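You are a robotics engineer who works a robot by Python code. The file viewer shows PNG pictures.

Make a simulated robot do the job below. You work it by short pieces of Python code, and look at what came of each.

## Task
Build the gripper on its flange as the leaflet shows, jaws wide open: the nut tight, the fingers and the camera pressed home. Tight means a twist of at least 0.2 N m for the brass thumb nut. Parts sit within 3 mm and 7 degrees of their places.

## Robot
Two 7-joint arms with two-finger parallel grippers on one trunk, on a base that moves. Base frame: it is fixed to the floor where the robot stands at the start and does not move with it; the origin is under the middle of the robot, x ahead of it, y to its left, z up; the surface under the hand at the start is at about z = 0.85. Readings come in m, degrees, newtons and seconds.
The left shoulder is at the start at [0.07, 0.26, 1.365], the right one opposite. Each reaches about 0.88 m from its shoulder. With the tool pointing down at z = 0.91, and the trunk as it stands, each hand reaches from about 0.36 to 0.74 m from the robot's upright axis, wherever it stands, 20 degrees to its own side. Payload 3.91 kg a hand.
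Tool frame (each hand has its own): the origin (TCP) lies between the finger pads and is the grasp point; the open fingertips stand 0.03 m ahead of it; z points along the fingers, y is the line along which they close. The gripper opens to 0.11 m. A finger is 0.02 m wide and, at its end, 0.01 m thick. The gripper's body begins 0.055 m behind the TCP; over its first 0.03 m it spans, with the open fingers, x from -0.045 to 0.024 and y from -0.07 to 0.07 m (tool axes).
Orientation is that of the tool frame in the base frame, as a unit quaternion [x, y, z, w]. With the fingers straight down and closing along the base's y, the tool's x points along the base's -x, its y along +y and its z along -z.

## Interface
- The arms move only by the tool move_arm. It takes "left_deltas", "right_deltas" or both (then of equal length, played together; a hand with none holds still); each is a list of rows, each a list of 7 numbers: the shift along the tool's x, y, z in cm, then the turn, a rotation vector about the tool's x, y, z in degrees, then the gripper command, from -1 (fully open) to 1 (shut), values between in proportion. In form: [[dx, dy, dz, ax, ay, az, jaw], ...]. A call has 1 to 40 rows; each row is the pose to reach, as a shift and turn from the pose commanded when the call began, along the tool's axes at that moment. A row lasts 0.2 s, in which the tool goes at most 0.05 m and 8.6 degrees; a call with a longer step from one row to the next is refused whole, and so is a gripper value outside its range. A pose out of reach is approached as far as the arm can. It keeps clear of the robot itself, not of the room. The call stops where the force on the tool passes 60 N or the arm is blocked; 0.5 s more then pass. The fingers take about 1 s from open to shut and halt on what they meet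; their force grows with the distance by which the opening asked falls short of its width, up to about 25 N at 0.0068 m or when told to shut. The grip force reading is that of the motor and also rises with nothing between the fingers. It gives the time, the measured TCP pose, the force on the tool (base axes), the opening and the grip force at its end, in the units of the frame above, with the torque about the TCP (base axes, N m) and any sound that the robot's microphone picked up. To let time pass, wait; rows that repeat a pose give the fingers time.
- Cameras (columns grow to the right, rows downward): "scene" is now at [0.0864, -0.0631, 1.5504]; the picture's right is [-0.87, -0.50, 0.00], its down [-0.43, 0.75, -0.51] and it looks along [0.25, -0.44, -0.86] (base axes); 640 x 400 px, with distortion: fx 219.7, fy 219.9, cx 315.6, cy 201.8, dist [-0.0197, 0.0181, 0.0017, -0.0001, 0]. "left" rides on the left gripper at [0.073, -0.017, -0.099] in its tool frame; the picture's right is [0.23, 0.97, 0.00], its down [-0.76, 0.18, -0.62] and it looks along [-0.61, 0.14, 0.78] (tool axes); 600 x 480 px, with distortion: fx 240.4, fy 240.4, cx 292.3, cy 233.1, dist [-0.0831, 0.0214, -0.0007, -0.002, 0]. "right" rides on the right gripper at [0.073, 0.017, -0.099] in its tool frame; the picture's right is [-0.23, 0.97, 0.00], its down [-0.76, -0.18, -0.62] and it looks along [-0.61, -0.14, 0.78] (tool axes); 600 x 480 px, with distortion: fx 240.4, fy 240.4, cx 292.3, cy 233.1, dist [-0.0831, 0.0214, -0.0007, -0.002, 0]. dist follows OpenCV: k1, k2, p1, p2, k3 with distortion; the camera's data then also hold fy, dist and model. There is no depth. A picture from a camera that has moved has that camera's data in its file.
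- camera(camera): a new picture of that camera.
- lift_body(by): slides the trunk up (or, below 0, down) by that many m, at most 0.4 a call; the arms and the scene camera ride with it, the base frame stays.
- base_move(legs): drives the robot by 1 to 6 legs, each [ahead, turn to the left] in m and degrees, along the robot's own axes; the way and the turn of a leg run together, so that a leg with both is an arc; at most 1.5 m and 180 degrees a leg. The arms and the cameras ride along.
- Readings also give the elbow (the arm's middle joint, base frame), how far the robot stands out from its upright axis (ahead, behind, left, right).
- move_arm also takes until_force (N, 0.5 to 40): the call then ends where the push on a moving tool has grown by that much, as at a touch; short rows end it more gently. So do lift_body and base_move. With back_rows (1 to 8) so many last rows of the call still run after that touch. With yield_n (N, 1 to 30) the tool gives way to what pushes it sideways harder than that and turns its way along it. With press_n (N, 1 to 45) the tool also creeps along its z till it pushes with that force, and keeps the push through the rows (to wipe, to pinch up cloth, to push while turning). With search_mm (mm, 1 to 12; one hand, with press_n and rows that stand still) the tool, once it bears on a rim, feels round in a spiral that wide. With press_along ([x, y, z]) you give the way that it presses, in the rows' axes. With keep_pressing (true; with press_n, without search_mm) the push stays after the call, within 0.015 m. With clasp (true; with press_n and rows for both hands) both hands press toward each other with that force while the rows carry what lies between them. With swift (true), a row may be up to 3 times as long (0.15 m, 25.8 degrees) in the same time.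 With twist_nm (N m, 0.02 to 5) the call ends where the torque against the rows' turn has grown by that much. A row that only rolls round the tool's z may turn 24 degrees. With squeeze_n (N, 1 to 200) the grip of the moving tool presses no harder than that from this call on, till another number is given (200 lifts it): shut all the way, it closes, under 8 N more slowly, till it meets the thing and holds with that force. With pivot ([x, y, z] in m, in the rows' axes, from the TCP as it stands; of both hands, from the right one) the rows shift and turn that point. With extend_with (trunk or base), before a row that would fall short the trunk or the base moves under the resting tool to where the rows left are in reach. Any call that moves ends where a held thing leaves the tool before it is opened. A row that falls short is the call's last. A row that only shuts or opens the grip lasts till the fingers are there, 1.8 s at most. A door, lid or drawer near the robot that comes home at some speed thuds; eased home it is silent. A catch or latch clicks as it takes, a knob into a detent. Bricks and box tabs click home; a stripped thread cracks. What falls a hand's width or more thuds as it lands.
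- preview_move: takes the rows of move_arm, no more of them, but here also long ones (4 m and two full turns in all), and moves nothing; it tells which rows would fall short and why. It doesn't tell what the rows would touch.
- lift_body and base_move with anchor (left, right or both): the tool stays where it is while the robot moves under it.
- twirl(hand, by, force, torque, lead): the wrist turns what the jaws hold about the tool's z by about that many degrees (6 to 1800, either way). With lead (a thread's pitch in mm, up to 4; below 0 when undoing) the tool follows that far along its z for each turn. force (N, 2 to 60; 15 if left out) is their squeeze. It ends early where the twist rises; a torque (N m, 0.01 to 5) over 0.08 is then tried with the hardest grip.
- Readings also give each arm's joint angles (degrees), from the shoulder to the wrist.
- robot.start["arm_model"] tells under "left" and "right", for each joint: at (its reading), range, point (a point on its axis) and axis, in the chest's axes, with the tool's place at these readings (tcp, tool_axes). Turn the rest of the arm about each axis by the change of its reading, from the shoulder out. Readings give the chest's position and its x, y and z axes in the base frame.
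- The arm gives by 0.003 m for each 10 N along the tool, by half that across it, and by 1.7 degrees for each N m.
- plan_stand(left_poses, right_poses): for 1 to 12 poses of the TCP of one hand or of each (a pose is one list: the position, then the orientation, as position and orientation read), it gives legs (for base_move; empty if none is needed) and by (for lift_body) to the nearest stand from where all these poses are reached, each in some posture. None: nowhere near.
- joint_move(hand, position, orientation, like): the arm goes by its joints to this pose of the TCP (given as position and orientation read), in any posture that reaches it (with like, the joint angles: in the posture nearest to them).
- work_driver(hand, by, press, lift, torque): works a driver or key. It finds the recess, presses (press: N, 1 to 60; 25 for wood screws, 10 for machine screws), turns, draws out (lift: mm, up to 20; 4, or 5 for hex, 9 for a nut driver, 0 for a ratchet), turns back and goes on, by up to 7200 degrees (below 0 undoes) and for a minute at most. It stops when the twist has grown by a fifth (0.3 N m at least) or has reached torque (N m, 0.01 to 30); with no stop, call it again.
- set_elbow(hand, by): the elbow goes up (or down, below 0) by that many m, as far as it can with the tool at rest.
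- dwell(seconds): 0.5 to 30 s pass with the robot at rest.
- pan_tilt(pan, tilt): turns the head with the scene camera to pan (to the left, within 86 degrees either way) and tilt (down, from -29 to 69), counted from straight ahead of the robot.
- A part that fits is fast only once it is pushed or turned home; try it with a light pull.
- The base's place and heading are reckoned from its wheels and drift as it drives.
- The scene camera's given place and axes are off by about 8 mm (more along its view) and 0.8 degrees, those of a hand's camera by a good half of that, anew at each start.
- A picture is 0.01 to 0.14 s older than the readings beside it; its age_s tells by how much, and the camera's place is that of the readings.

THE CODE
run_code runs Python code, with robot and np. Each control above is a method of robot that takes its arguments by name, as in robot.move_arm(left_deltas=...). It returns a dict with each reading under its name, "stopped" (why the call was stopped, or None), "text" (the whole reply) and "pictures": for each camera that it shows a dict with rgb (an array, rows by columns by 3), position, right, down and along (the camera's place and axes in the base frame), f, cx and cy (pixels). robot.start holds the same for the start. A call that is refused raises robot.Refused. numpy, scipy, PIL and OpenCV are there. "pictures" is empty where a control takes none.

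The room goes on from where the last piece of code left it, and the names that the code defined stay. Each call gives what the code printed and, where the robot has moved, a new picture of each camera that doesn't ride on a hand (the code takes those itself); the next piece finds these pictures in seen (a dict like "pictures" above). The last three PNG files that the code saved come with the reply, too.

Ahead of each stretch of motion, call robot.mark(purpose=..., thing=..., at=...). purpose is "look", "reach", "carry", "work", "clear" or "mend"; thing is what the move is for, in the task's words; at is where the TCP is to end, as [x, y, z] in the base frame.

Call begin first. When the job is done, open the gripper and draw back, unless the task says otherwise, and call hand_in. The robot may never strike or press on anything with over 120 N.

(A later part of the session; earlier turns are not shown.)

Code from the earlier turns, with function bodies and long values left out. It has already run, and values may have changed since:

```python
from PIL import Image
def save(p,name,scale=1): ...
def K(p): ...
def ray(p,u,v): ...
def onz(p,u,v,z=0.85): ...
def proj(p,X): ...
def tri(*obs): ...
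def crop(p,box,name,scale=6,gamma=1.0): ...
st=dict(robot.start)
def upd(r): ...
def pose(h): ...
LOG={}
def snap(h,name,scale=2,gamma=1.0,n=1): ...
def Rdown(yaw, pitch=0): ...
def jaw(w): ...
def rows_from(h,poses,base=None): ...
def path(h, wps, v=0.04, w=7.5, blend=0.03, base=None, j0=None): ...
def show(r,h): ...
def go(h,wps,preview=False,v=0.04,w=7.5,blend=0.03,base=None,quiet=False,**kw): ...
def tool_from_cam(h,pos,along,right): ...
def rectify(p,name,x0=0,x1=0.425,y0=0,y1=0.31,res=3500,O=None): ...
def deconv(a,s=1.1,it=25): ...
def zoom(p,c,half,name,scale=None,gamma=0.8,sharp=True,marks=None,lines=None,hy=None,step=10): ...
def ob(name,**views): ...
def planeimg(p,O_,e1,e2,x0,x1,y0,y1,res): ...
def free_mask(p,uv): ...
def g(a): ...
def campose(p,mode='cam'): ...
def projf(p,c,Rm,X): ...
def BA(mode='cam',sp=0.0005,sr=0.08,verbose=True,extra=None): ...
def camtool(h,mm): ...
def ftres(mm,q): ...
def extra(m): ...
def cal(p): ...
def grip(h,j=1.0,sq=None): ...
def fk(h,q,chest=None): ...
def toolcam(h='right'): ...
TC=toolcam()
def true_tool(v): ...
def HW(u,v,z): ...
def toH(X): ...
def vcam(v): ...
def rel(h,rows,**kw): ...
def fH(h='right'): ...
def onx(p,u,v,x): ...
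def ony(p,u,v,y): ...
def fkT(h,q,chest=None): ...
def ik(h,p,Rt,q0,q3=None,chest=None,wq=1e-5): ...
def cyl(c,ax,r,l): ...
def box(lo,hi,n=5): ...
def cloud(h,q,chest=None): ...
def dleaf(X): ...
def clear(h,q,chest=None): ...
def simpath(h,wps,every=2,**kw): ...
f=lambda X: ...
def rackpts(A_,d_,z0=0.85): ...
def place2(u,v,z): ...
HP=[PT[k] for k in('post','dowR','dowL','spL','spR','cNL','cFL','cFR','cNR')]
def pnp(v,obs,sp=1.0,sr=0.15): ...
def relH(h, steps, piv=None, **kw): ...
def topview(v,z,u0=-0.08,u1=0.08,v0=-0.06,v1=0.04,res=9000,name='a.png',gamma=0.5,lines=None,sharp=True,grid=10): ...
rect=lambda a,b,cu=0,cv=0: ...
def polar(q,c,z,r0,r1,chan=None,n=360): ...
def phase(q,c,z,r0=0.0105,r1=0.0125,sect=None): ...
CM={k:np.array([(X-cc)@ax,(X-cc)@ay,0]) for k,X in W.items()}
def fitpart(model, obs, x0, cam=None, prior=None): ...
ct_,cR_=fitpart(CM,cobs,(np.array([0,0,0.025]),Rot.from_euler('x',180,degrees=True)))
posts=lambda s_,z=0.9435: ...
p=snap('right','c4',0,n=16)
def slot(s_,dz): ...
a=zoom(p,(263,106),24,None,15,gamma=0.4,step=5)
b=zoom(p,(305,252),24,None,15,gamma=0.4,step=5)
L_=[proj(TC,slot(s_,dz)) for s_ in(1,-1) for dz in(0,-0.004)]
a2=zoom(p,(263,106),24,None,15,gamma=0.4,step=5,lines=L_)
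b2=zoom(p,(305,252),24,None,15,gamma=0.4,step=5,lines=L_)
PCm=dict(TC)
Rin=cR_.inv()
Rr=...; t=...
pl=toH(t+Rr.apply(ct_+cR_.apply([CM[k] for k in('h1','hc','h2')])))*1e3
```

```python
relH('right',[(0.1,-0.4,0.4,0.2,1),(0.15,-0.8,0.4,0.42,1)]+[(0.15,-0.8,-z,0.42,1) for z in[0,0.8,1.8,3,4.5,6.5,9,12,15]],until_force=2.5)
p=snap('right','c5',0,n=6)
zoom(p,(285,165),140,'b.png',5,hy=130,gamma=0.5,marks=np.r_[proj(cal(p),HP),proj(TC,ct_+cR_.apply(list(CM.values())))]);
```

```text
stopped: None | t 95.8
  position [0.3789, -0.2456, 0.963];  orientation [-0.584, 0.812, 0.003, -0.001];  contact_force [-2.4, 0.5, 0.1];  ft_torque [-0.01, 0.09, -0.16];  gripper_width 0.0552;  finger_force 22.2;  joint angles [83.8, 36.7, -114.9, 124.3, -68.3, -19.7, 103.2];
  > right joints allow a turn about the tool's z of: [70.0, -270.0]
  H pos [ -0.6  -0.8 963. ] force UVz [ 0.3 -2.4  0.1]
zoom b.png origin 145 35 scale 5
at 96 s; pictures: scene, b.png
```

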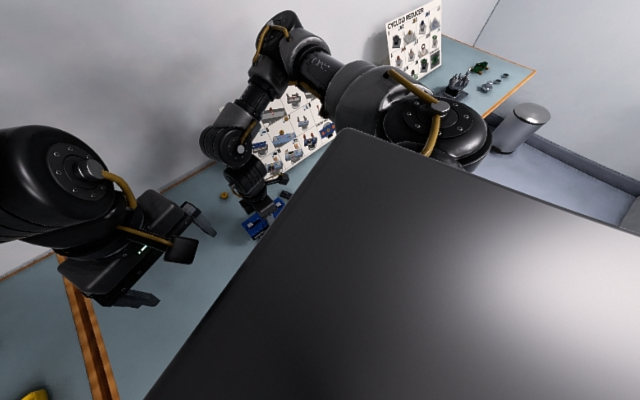

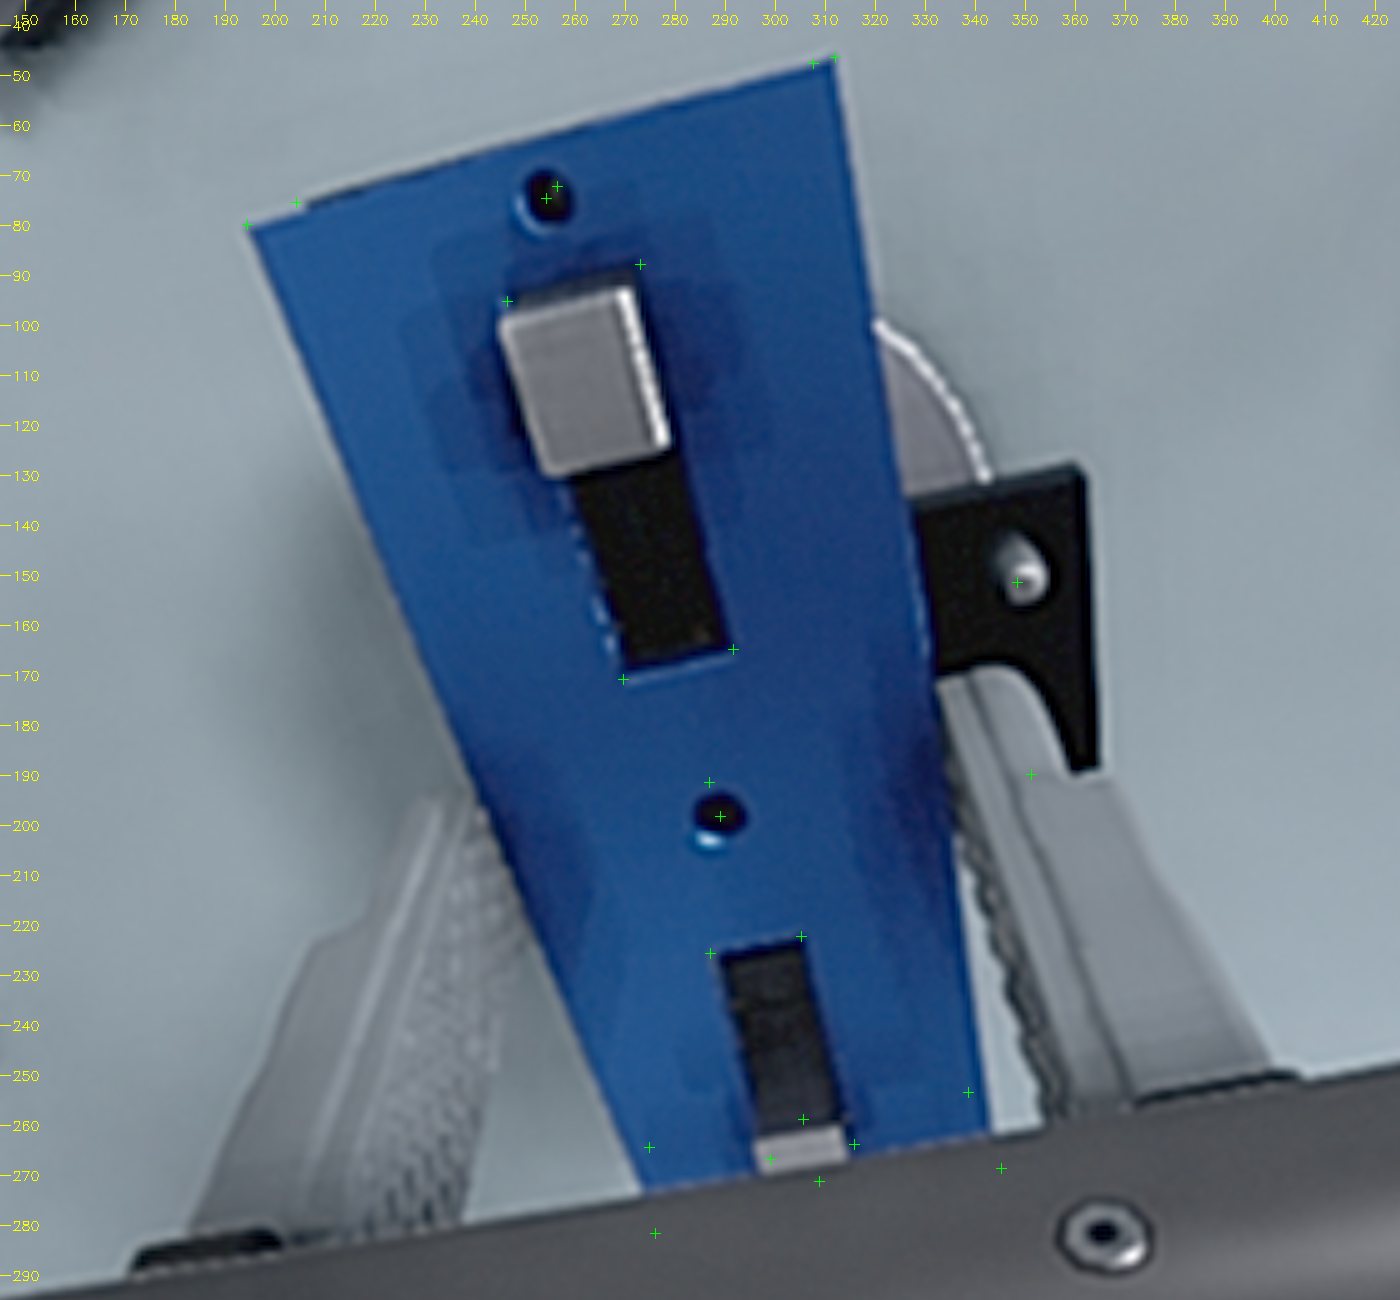

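```python
relH('right',[(0,-0.3,-z,-0.3,1) for z in[1,2.5,4,6,8,9.5,11,12.5,14,15.5,17]],until_force=3.5)
p=snap('right','c6',0,n=6)
zoom(p,(285,165),140,'b.png',5,hy=130,gamma=0.5,marks=np.r_[proj(cal(p),HP),proj(TC,ct_+cR_.apply(list(CM.values())))]);
```

```text
stopped: stopped in row 7 (right hand): the force on the tool changed by as much as was asked; the commanded pose now lies on the row's line, as far along as the tool got | t 97.7
  position [0.3788, -0.2444, 0.9555];  orientation [-0.583, 0.812, 0.0, -0.001];  contact_force [-0.4, -1.0, -0.1];  ft_torque [-0.01, 0.01, -0.1];  gripper_width 0.0552;  finger_force 21.6;  joint angles [82.8, 36.5, -115.0, 123.5, -68.0, -20.5, 102.9];
  > right joints allow a turn about the tool's z of: [70.0, -270.0]
  > stopped in row 7 (right hand): the force on the tool changed by as much as was asked; the commanded pose now lies on the row's line, as far along as the tool got
  H pos [ -1.7  -1.3 955.5] force UVz [ 1.1 -0.  -0.1]
zoom b.png origin 145 35 scale 5
at 98 s; pictures: scene, b.png
```

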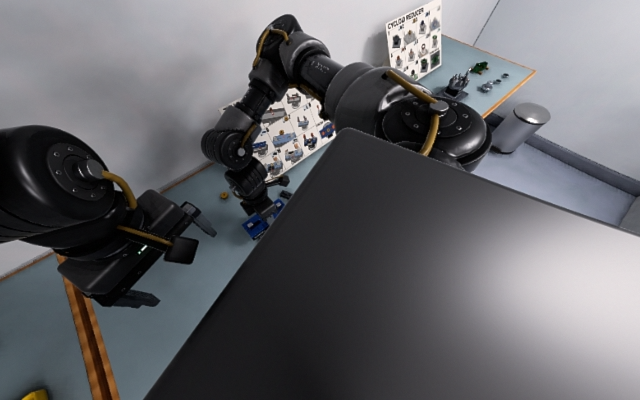

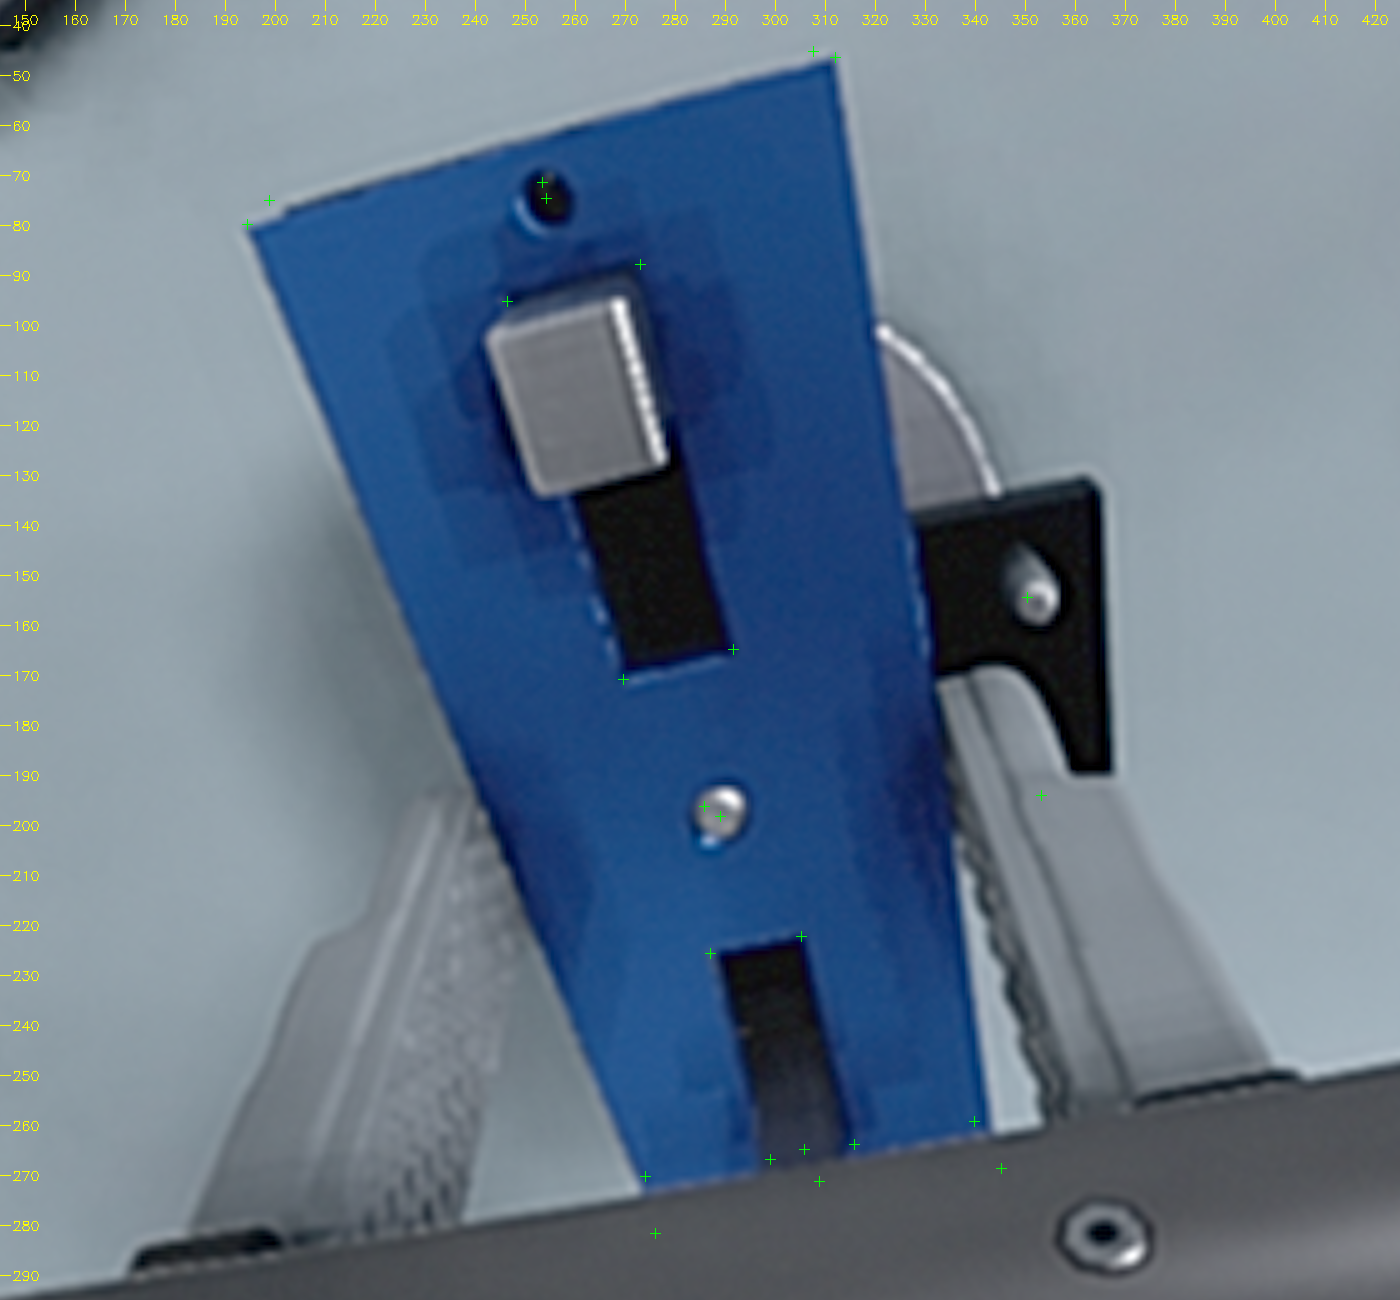

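```python
p=snap('right','c6',0,n=16)
a=zoom(p,(254,75),16,None,18,gamma=0.3,step=5);b=zoom(p,(289,198),16,None,18,gamma=0.7,step=5);c_=zoom(p,(352,152),16,None,18,gamma=0.6,step=5);d_=zoom(p,(203,79),16,None,18,gamma=0.6,step=5)
Image.fromarray(np.vstack([np.hstack([a,b]),np.hstack([c_,d_])])).save('a.png')
t,Rr=pnp('c6',{'spR':(352.5,155.2),(0,0,0.930):(289.3,198),'cFR':(201,77.3),(0.0459,0.006,0.9475):(252.3,135),(0.0459,-0.006,0.9475):(279,127.5),(0.0597,0.006,0.9475):(242,101.3),(0.0597,-0.006,0.9475):(270,93.8)},sp=1.5,sr=0.3)
pl=toH(t+Rr.apply(ct_+cR_.apply([CM[k] for k in('h1','hc','h2')])))*1e3;print(np.round(pl,1))
r=robot.dwell(seconds=0.5) if False else None
print([ (robot.camera(camera='right')['right_ft_torque'],robot.camera(camera='right')['right_contact_force']) for i in range(3)])
```

```text
zoom None origin 238 59 scale 18
zoom None origin 273 182 scale 18
zoom None origin 336 136 scale 18
zoom None origin 187 63 scale 18
pnp d [ 1.24 -1.84  0.18  0.28  0.16 -0.29] res [ 0.2  0.2 -0.2  0.4  0.3 -0.2  0.2 -0.8 -0.5  0.2 -0.   0.1 -0.1  0.2]
[[ 66.9   0.4 929.8]
 [  0.3   0.  930.2]
 [-66.5  -0.  930.5]]
Traceback (most recent call last):
  File "code74", line 8, in <module>
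    print([ (robot.camera(camera='right')['right_ft_torque'],robot.camera(camera='right')['right_contact_force']) for i in range(3)])
             ~~~~~~~~~~~~~~~~~~~~~~~~~~~~^^^^^^^^^^^^^^^^^^^
KeyError: 'right_ft_torque'
at 98 s; pictures: a.png
```

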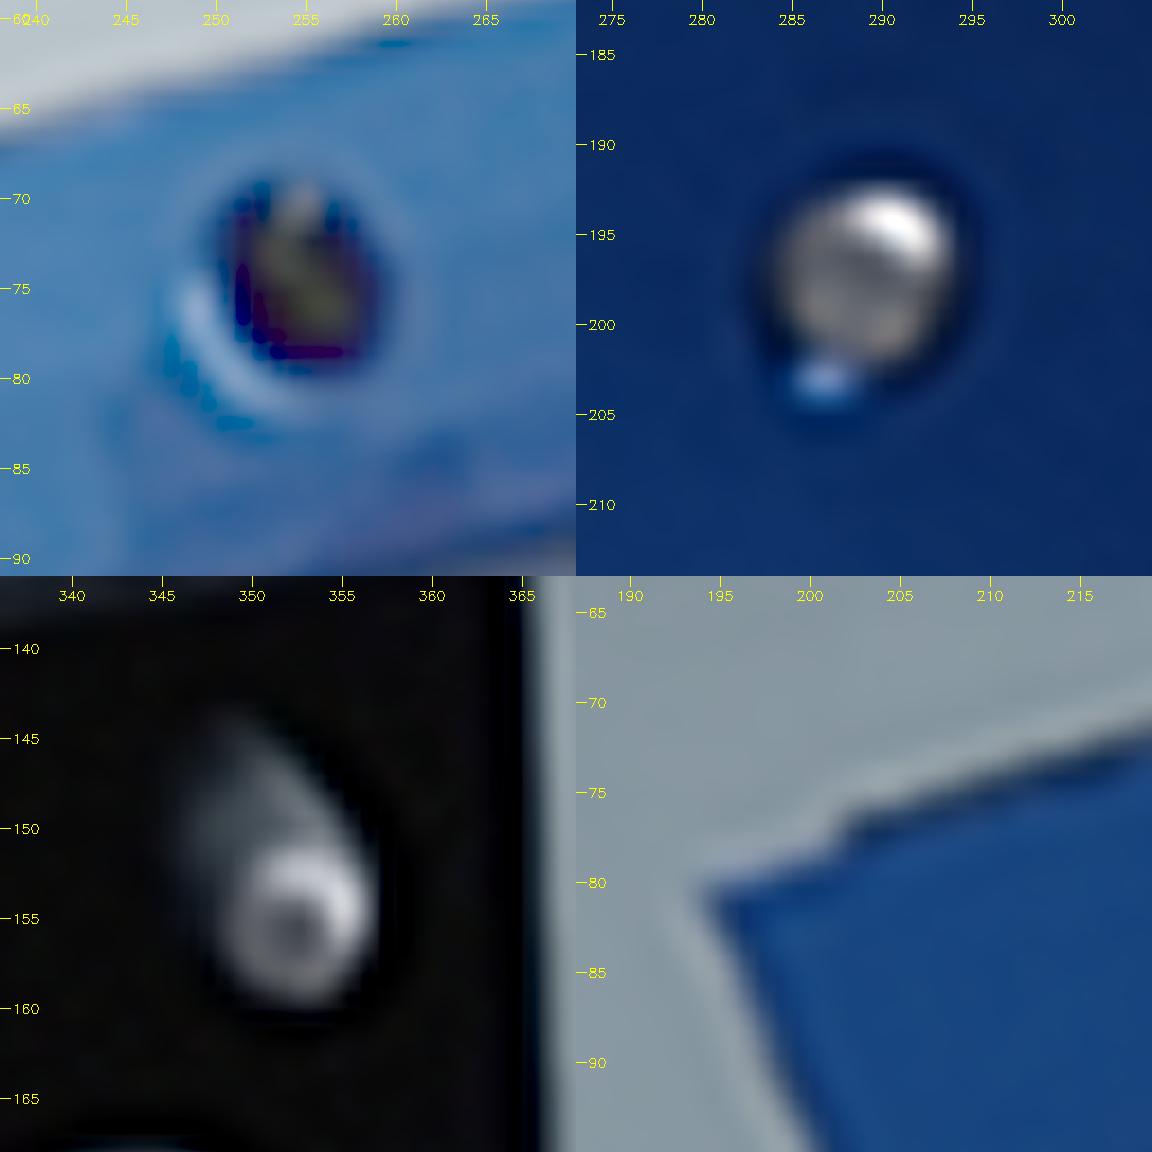

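```python
relH('right',[(-0.15,-0.1,-z,-0.2,1) for z in[0.5,1.3,2.2,3.2,4.2,5.2,6.2,7.2,8.2,9.2]],until_force=6)
p=snap('right','c7',0,n=6)
zoom(p,(285,165),140,'b.png',5,hy=130,gamma=0.5,marks=np.r_[proj(cal(p),HP),proj(TC,ct_+cR_.apply(list(CM.values())))]);
```

```text
stopped: stopped in row 5 (right hand): the force on the tool changed by as much as was asked; the commanded pose now lies on the row's line, as far along as the tool got | t 99.2
  position [0.3792, -0.2452, 0.9543];  orientation [-0.581, 0.814, 0.0, 0.002];  contact_force [-0.3, -1.2, -0.9];  ft_torque [-0.02, 0.04, -0.1];  gripper_width 0.0552;  finger_force 21.7;  joint angles [82.6, 36.5, -115.0, 123.5, -67.9, -20.9, 103.2];
  > right joints allow a turn about the tool's z of: [70.0, -270.0]
  > stopped in row 5 (right hand): the force on the tool changed by as much as was asked; the commanded pose now lies on the row's line, as far along as the tool got
  H pos [ -1.1  -0.6 954.3] force UVz [ 1.2  0.1 -0.9]
zoom b.png origin 145 35 scale 5
at 99 s; pictures: scene, b.png
```

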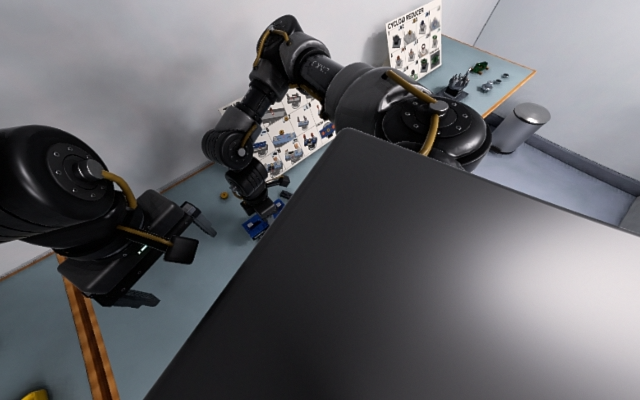

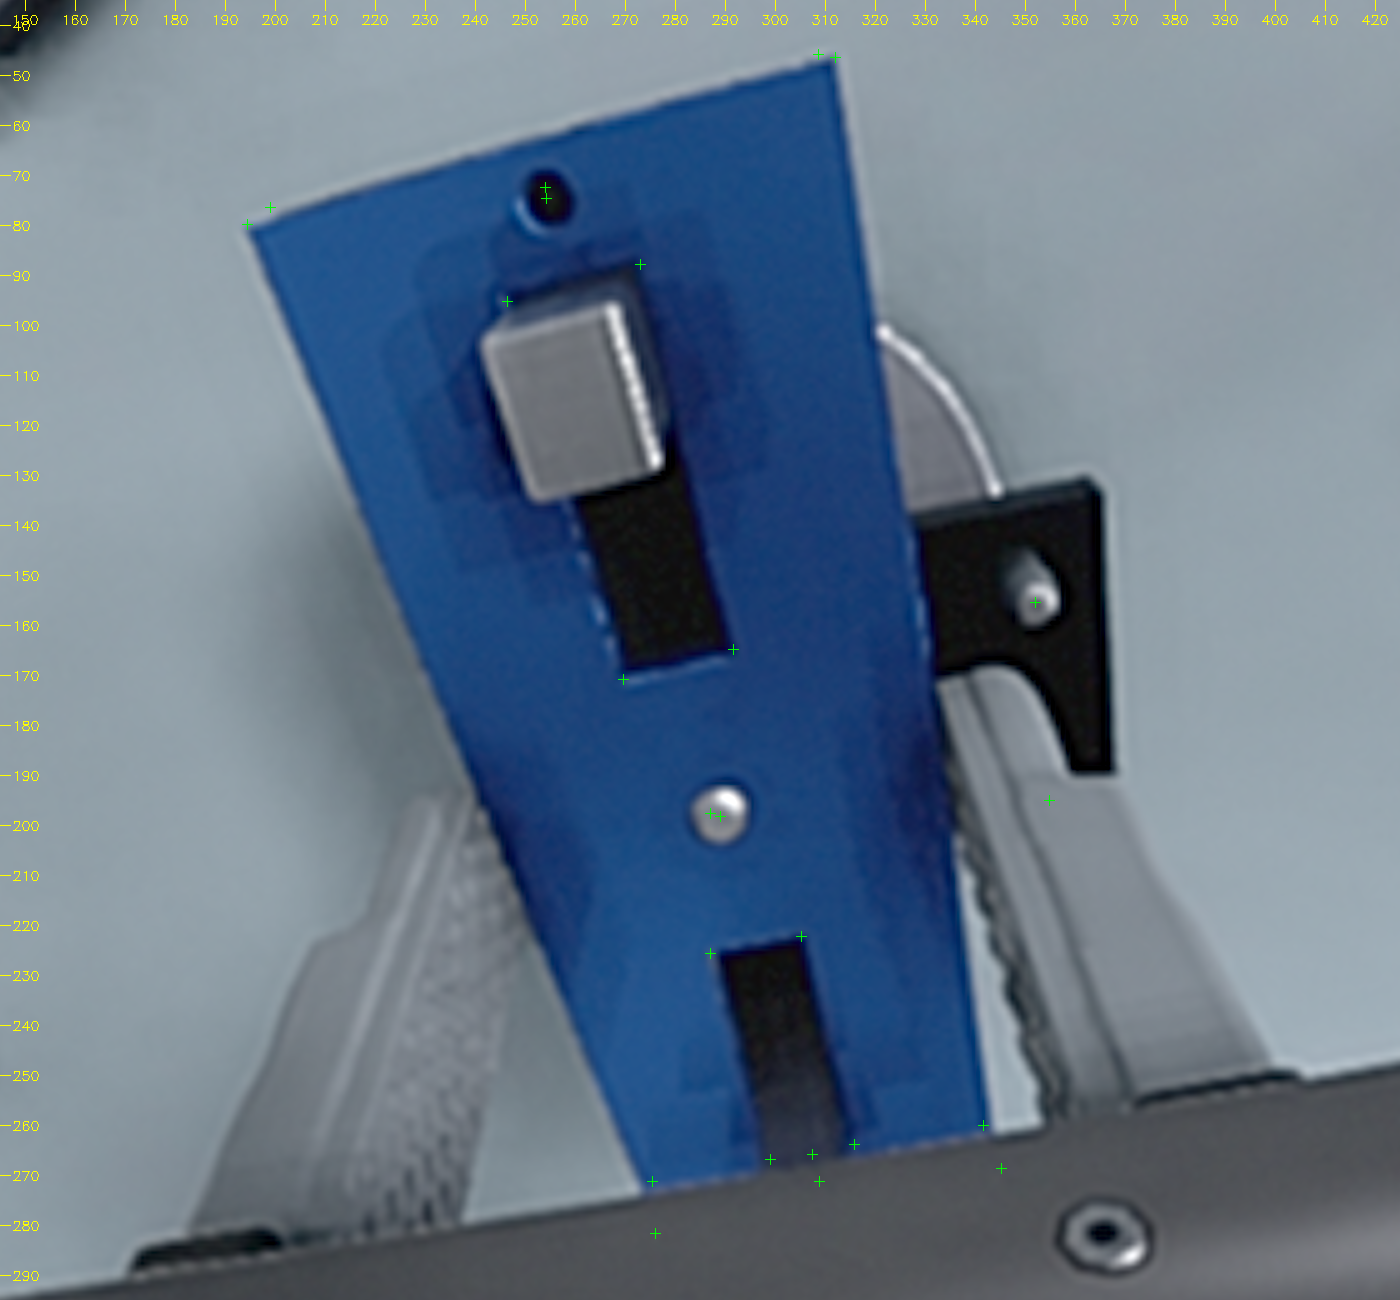

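```python
robot.mark(purpose='work',thing='cover plate',at=[float(x) for x in HW(0,0,0.948)])
relH('right',[(0.2,0,0,y,1) for y in[0,-0.25,-0.5,-0.5,-0.2,0.1,0.4,0.4,0.1,-0.1,-0.1,-0.1]],press_n=6)
p=snap('right','c8',0,n=6)
zoom(p,(285,165),140,'b.png',5,hy=130,gamma=0.5,marks=np.r_[proj(cal(p),HP),proj(TC,ct_+cR_.apply(list(CM.values())))]);
```

```text
stopped: None | t 102.0
  position [0.3791, -0.2453, 0.9509];  orientation [-0.581, 0.814, -0.001, 0.001];  contact_force [0.1, -0.9, 4.4];  ft_torque [-0.21, -0.08, -0.18];  gripper_width 0.0552;  finger_force 21.8;  joint angles [82.0, 36.4, -115.0, 123.0, -67.8, -21.3, 102.8];
  > right joints allow a turn about the tool's z of: [70.0, -270.0]
  H pos [ -1.   -0.7 950.9] force UVz [0.8 0.4 4.4]
zoom b.png origin 145 35 scale 5
at 102 s; pictures: scene, b.png
```

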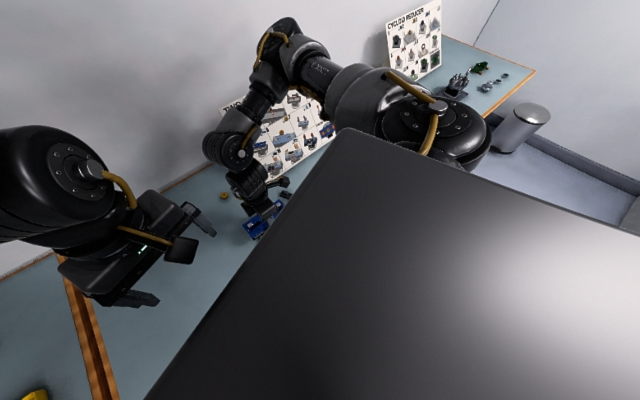

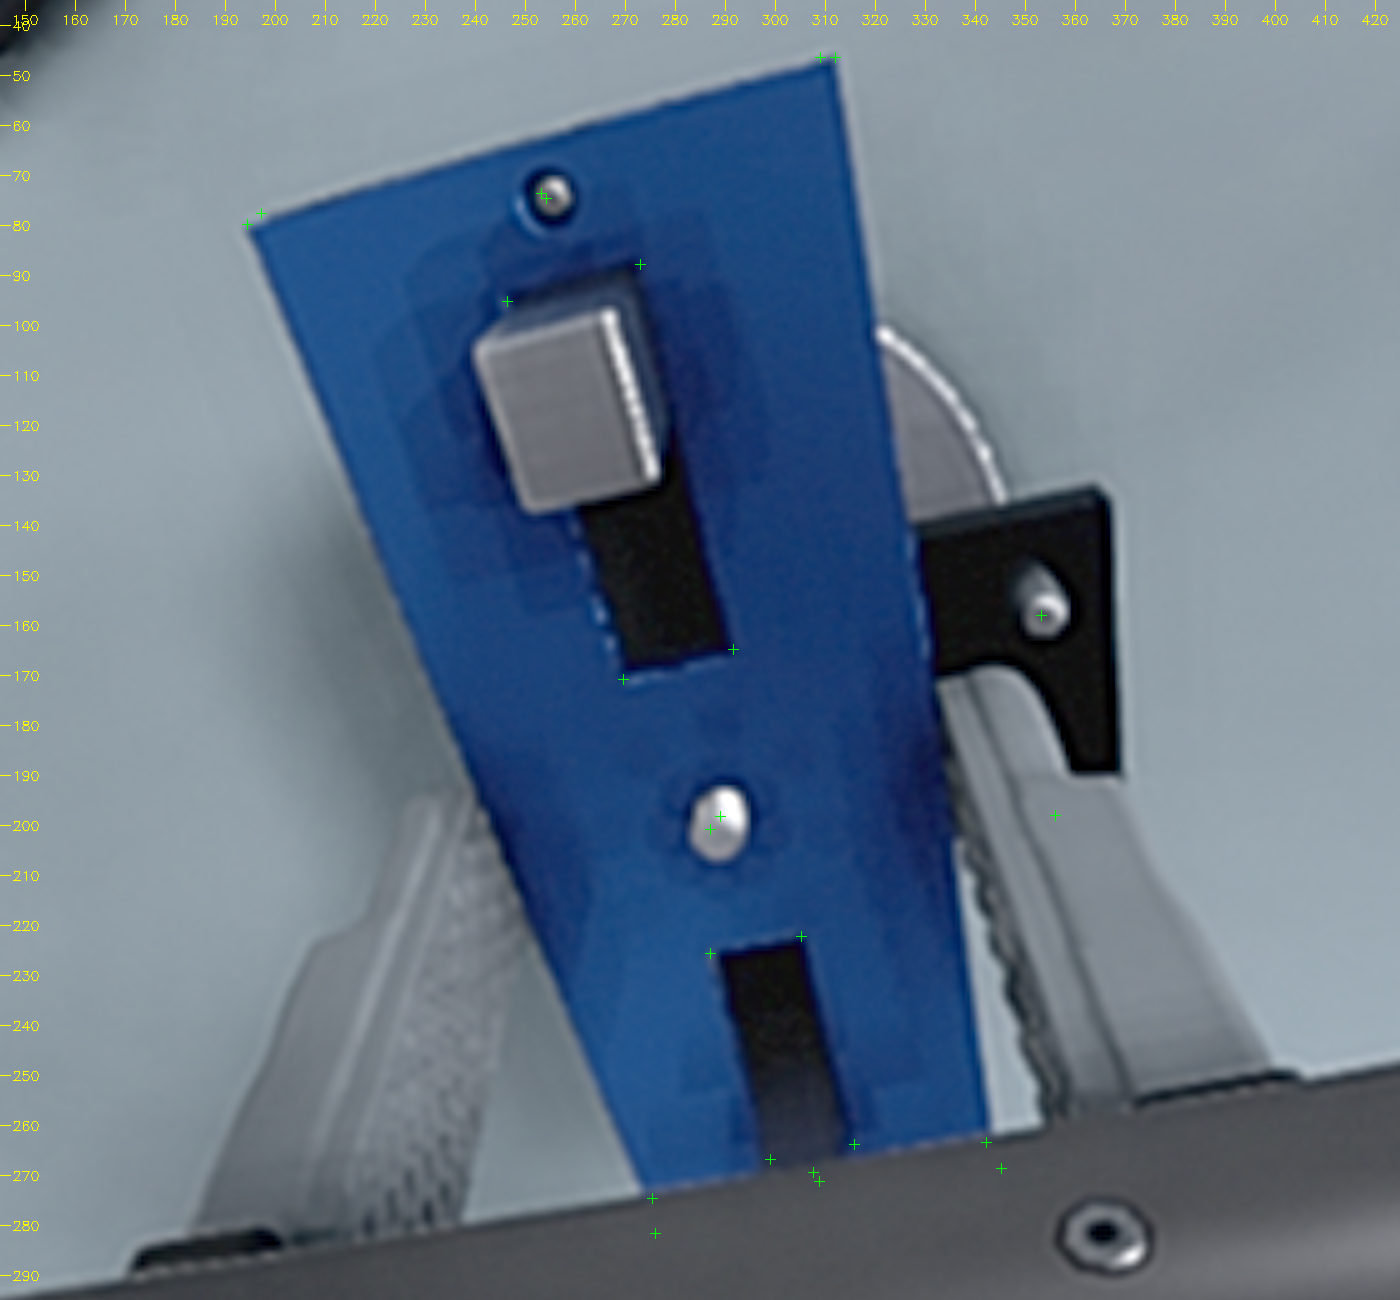

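```python
robot.mark(purpose='clear',thing='cover plate',at=[float(x) for x in HW(0,0,0.99)])
j=jaw(0.066)
rel('right',[[0,0,-0.05,0,0,0,j],[0,0,-0.1,0,0,0,j],[0,0,-0.15,0,0,0,j],[0,0,-0.15,0,0,0,j]])
p=snap('right','c9',0,n=6)
zoom(p,(285,165),140,'b.png',5,hy=130,gamma=0.5,marks=np.r_[proj(cal(p),HP)]);
```

```text
stopped: None | t 103.5
  position [0.379, -0.2448, 0.9506];  orientation [-0.581, 0.814, 0.0, 0.001];  contact_force [0.1, 0.3, 0.2];  ft_torque [0.03, 0.03, 0.02];  gripper_width 0.0662;  finger_force 0.0;  joint angles [82.0, 36.4, -114.9, 123.0, -67.8, -21.3, 102.9];
  > right joints allow a turn about the tool's z of: [70.0, -270.0]
zoom b.png origin 145 35 scale 5
at 104 s; pictures: scene, b.png
```

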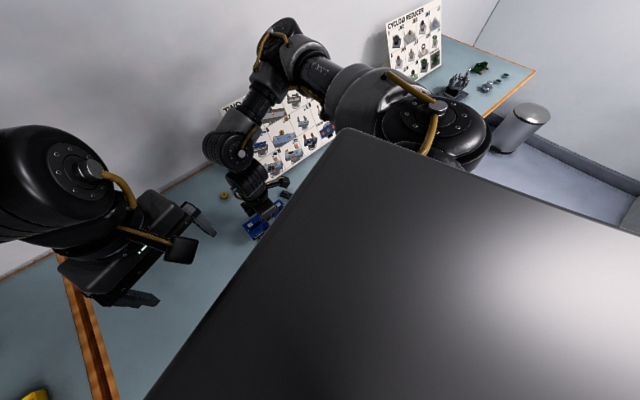

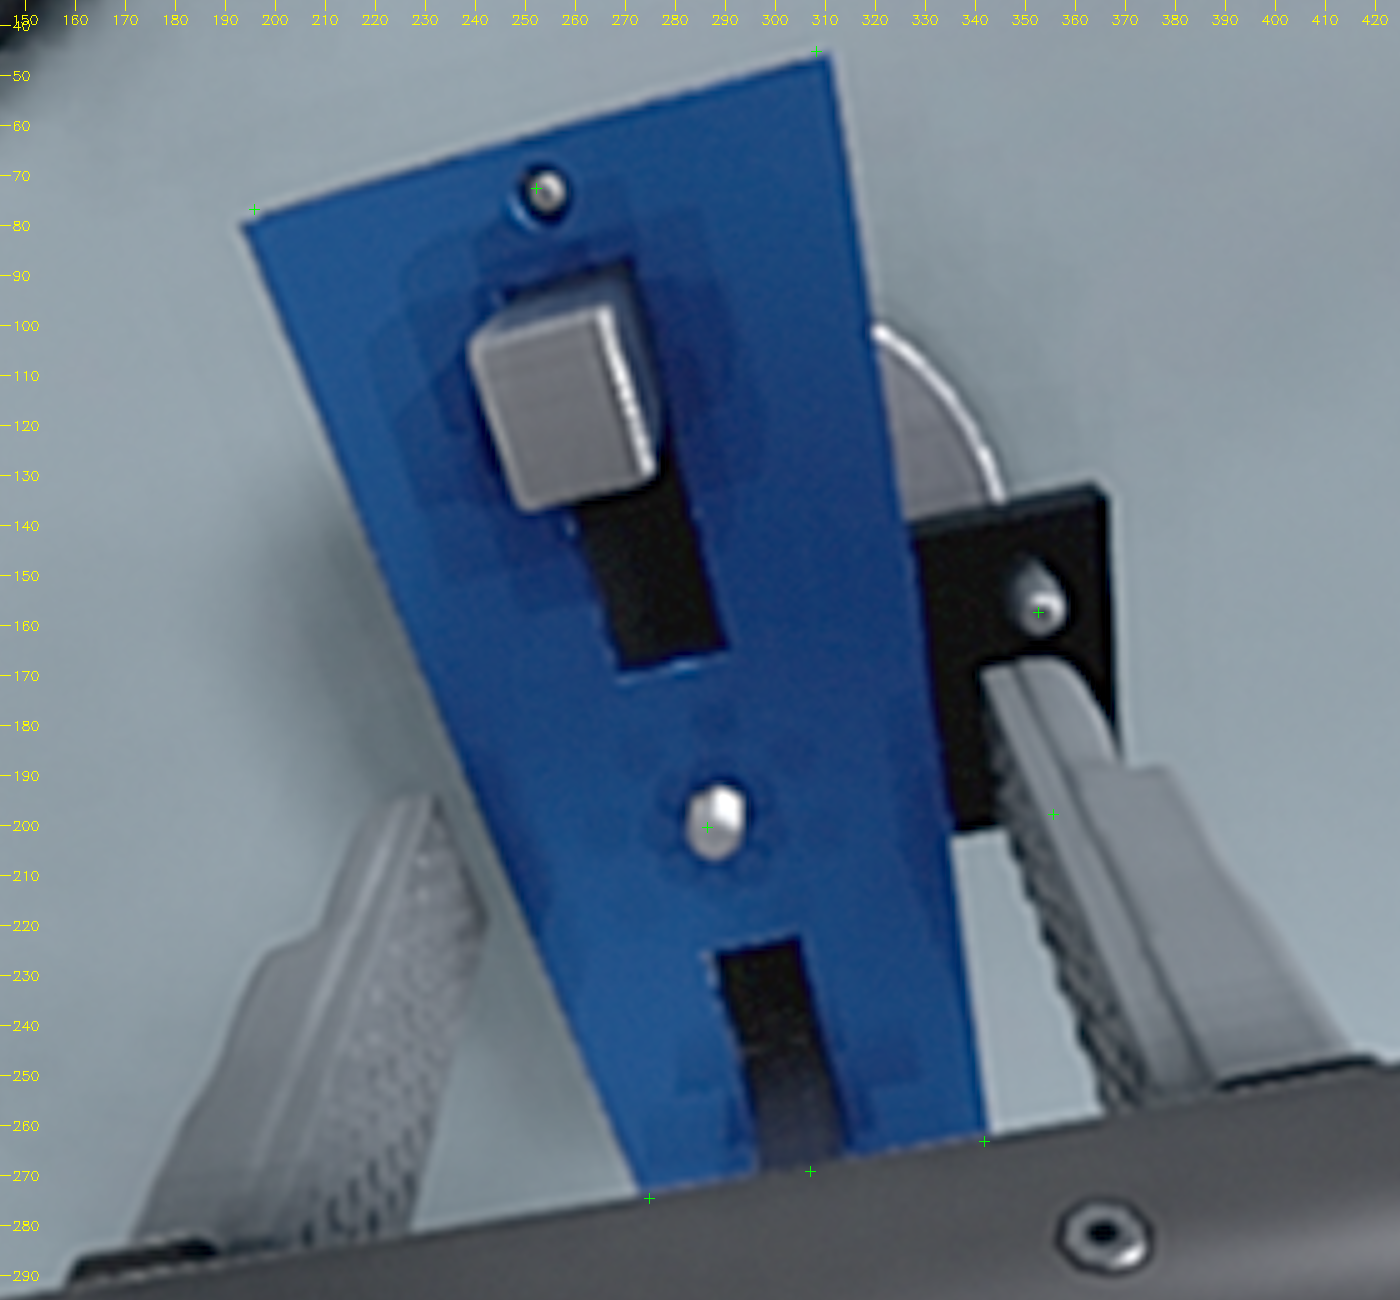

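```python
p0,R0=pose('right');np_=np.array([0.5984,-0.2625,0])
wps=[(p0+[0,0,0.05],R0,jaw(0.066)),(np.array([0.54,-0.255,0.99]),Rdown(125),jaw(0.044)),(np_+[0,0,0.945],Rdown(140),jaw(0.044)),(np_+[0,0,0.915],Rdown(140),jaw(0.044))]
simpath('right',wps,blend=0.02)
r=go('right',wps,preview=True,blend=0.02)
if 'every row' in r['text']:
    robot.mark(purpose='reach',thing='brass thumb nut',at=[0.5984,-0.2625,0.884])
    go('right',wps,blend=0.02)
    p=snap('right','n1',0,n=4)
    zoom(p,(288,180),40,'a.png',12,gamma=0.6);
```

```text
14 end q [  85.   20. -126.   67.  -53.    9.    2.] leaflet {'hand': 39, 'neck': 94, 'j6': 71, 'j5': 96, 'fore': 120, 'elbow': 181} wall 102
14 every row is in reach
stopped: None | t 106.7
  position [0.597, -0.2635, 0.9153];  orientation [0.94, -0.34, 0.0, 0.0];  contact_force [0.6, -0.4, -0.4];  ft_torque [0.02, 0.01, -0.01];  gripper_width 0.0442;  finger_force 0.0;  joint angles [84.9, 21.1, -122.9, 67.6, -55.9, 8.0, 0.0];
  > right joints allow a turn about the tool's z of: [190.0, -180.0]
zoom a.png origin 248 140 scale 12
at 107 s; pictures: scene, a.png
```

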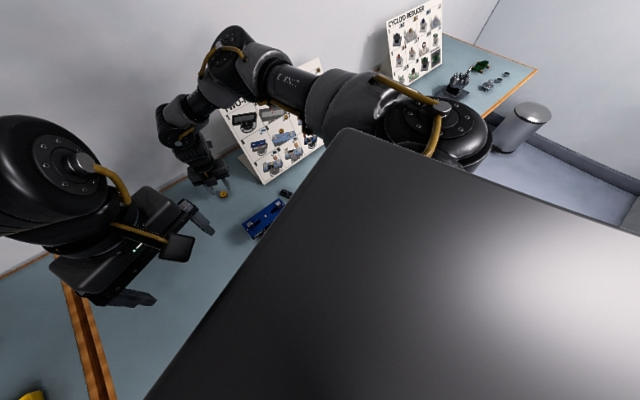

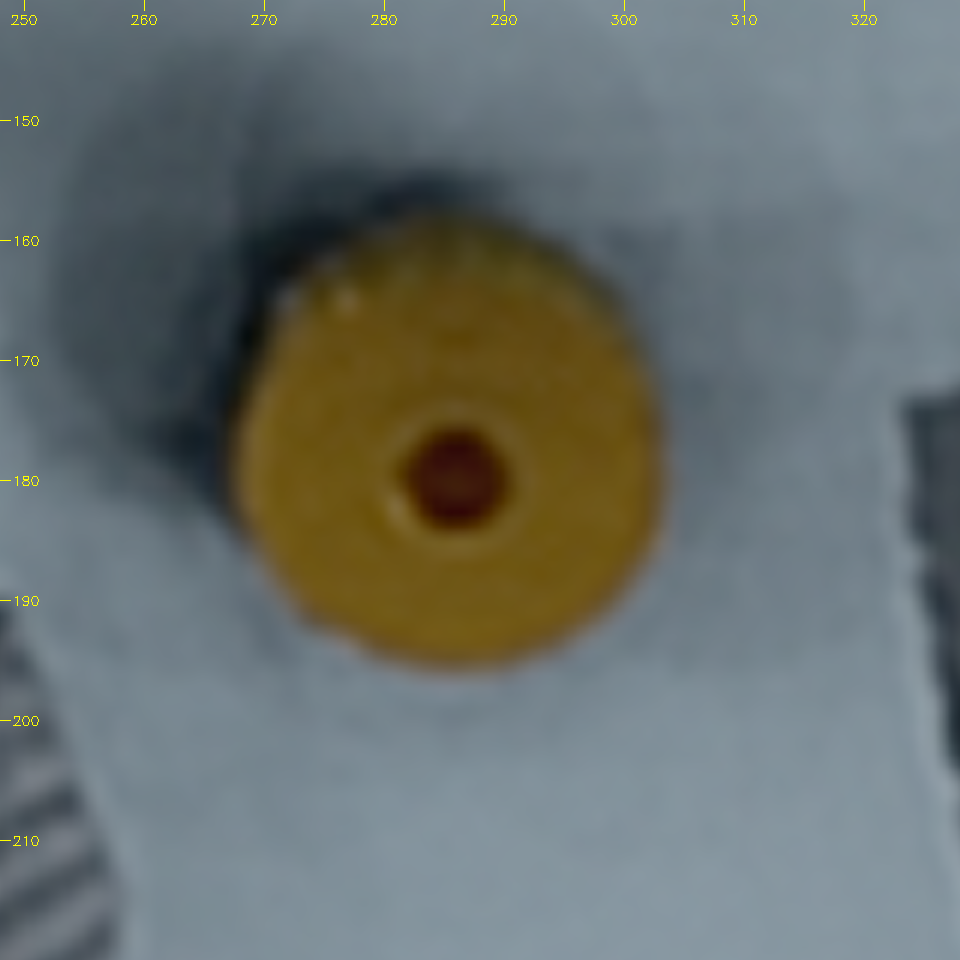

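```python
c=cal('n1');print(st['chest position'])
print(tri((c,285.9,179.9),(cal('r1a'),243.4,58),(cal('r2d'),166.8,38.3),(cal('leaf1'),554.2,78.2)))
for z in[0.860,0.862,0.864]:
    X=onz(c,285.8,179.9,z);print(z,X,np.linalg.norm(onz(c,267.3,179,z)-onz(c,303.8,179,z)),LOG['n1']['tR'].inv().apply(X-LOG['n1']['tp']))
X=onz(c,285.8,179.9,0.862)
zoom(c,(288,180),40,'a.png',12,gamma=0.6,lines=[proj(c,[X+[0.013*np.cos(a),0.013*np.sin(a),dz] for a in np.linspace(0,2*np.pi,40)]) for dz in(0,-0.012)]);
zoom(LOG['r2d'],(168,42),25,'b.png',16,gamma=0.7);
```

```text
[0.0002, 0.0, 1.3557]
(array([ 0.5985, -0.2624,  0.8634]), [array([0.2, 0. ]), array([-0.2, -1. ]), array([-0.3, -0.9]), array([ 1.2, -1.1])])
0.86 [ 0.5977 -0.261   0.86  ] 0.02597943639443551 [-0.0011 -0.0024  0.0553]
0.862 [ 0.5983 -0.2618  0.862 ] 0.02564925386211539 [-0.0001 -0.0021  0.0533]
0.864 [ 0.5988 -0.2626  0.864 ] 0.02531907132979518 [ 0.0008 -0.0019  0.0513]
zoom a.png origin 248 140 scale 12
zoom b.png origin 143 17 scale 16
at 107 s; pictures: a.png, b.png
```

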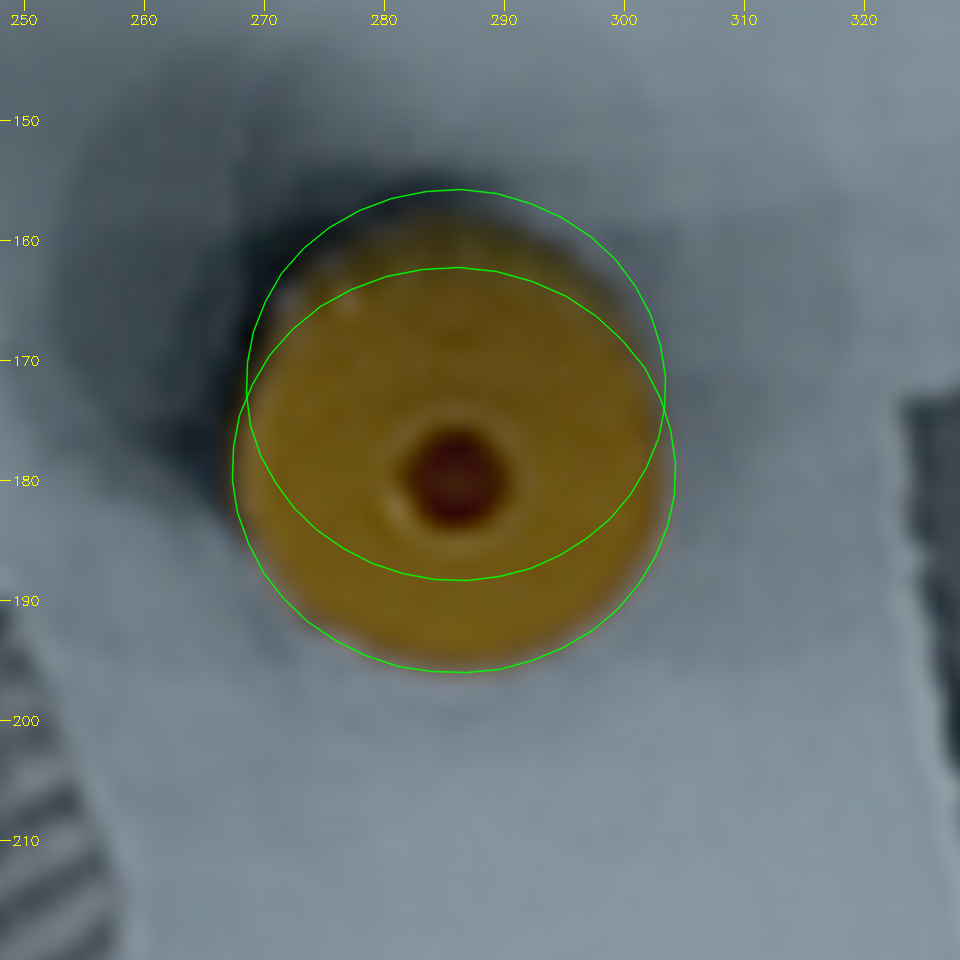

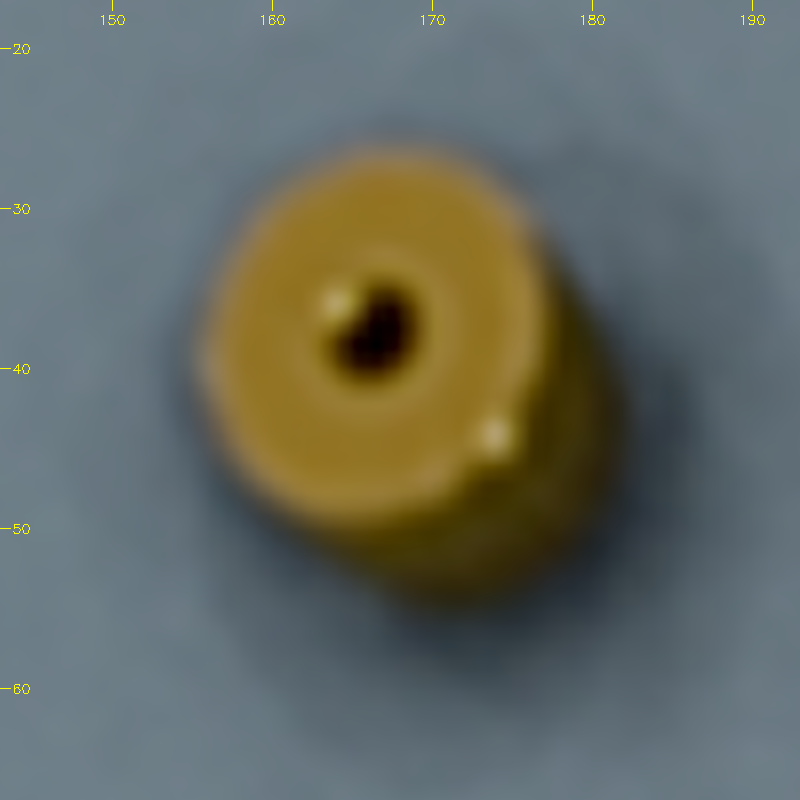

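```python
j=jaw(0.036)
rel('right',[[0,-0.21*k,3.17*s_,0,0,0,j] for k,s_ in[(0.5,0.2),(1,0.55),(1,0.85),(1,1)]])
grip('right',1,18)
p=snap('right','n2',0,n=4)
zn=st['right_position'][2]-0.862
zoom(p,(288,200),40,'a.png',12,gamma=0.6,marks=proj(TC,[[0,0,zn]]),lines=[proj(TC,[[0.013*np.cos(a),0.013*np.sin(a),zn] for a in np.linspace(0,2*np.pi,40)])]);
```

```text
stopped: None | t 107.9
  position [0.5985, -0.2609, 0.8821];  orientation [0.94, -0.34, -0.001, 0.001];  contact_force [-0.1, 0.1, 0.4];  ft_torque [0.02, 0.0, 0.02];  gripper_width 0.0361;  finger_force 0.1;  joint angles [80.9, 18.9, -123.6, 62.0, -53.5, 8.3, -1.9];
  > right joints allow a turn about the tool's z of: [200.0, -180.0]
stopped: None | t 108.8
  position [0.5989, -0.2611, 0.8819];  orientation [0.94, -0.34, 0.0, 0.0];  contact_force [-0.8, -0.9, 1.1];  ft_torque [0.02, -0.01, 0.02];  gripper_width 0.0246;  finger_force 16.8;  joint angles [80.9, 18.9, -123.6, 61.7, -53.5, 8.4, -2.1];
  > right joints allow a turn about the tool's z of: [200.0, -180.0]
zoom a.png origin 248 160 scale 12
at 109 s; pictures: scene, a.png
```

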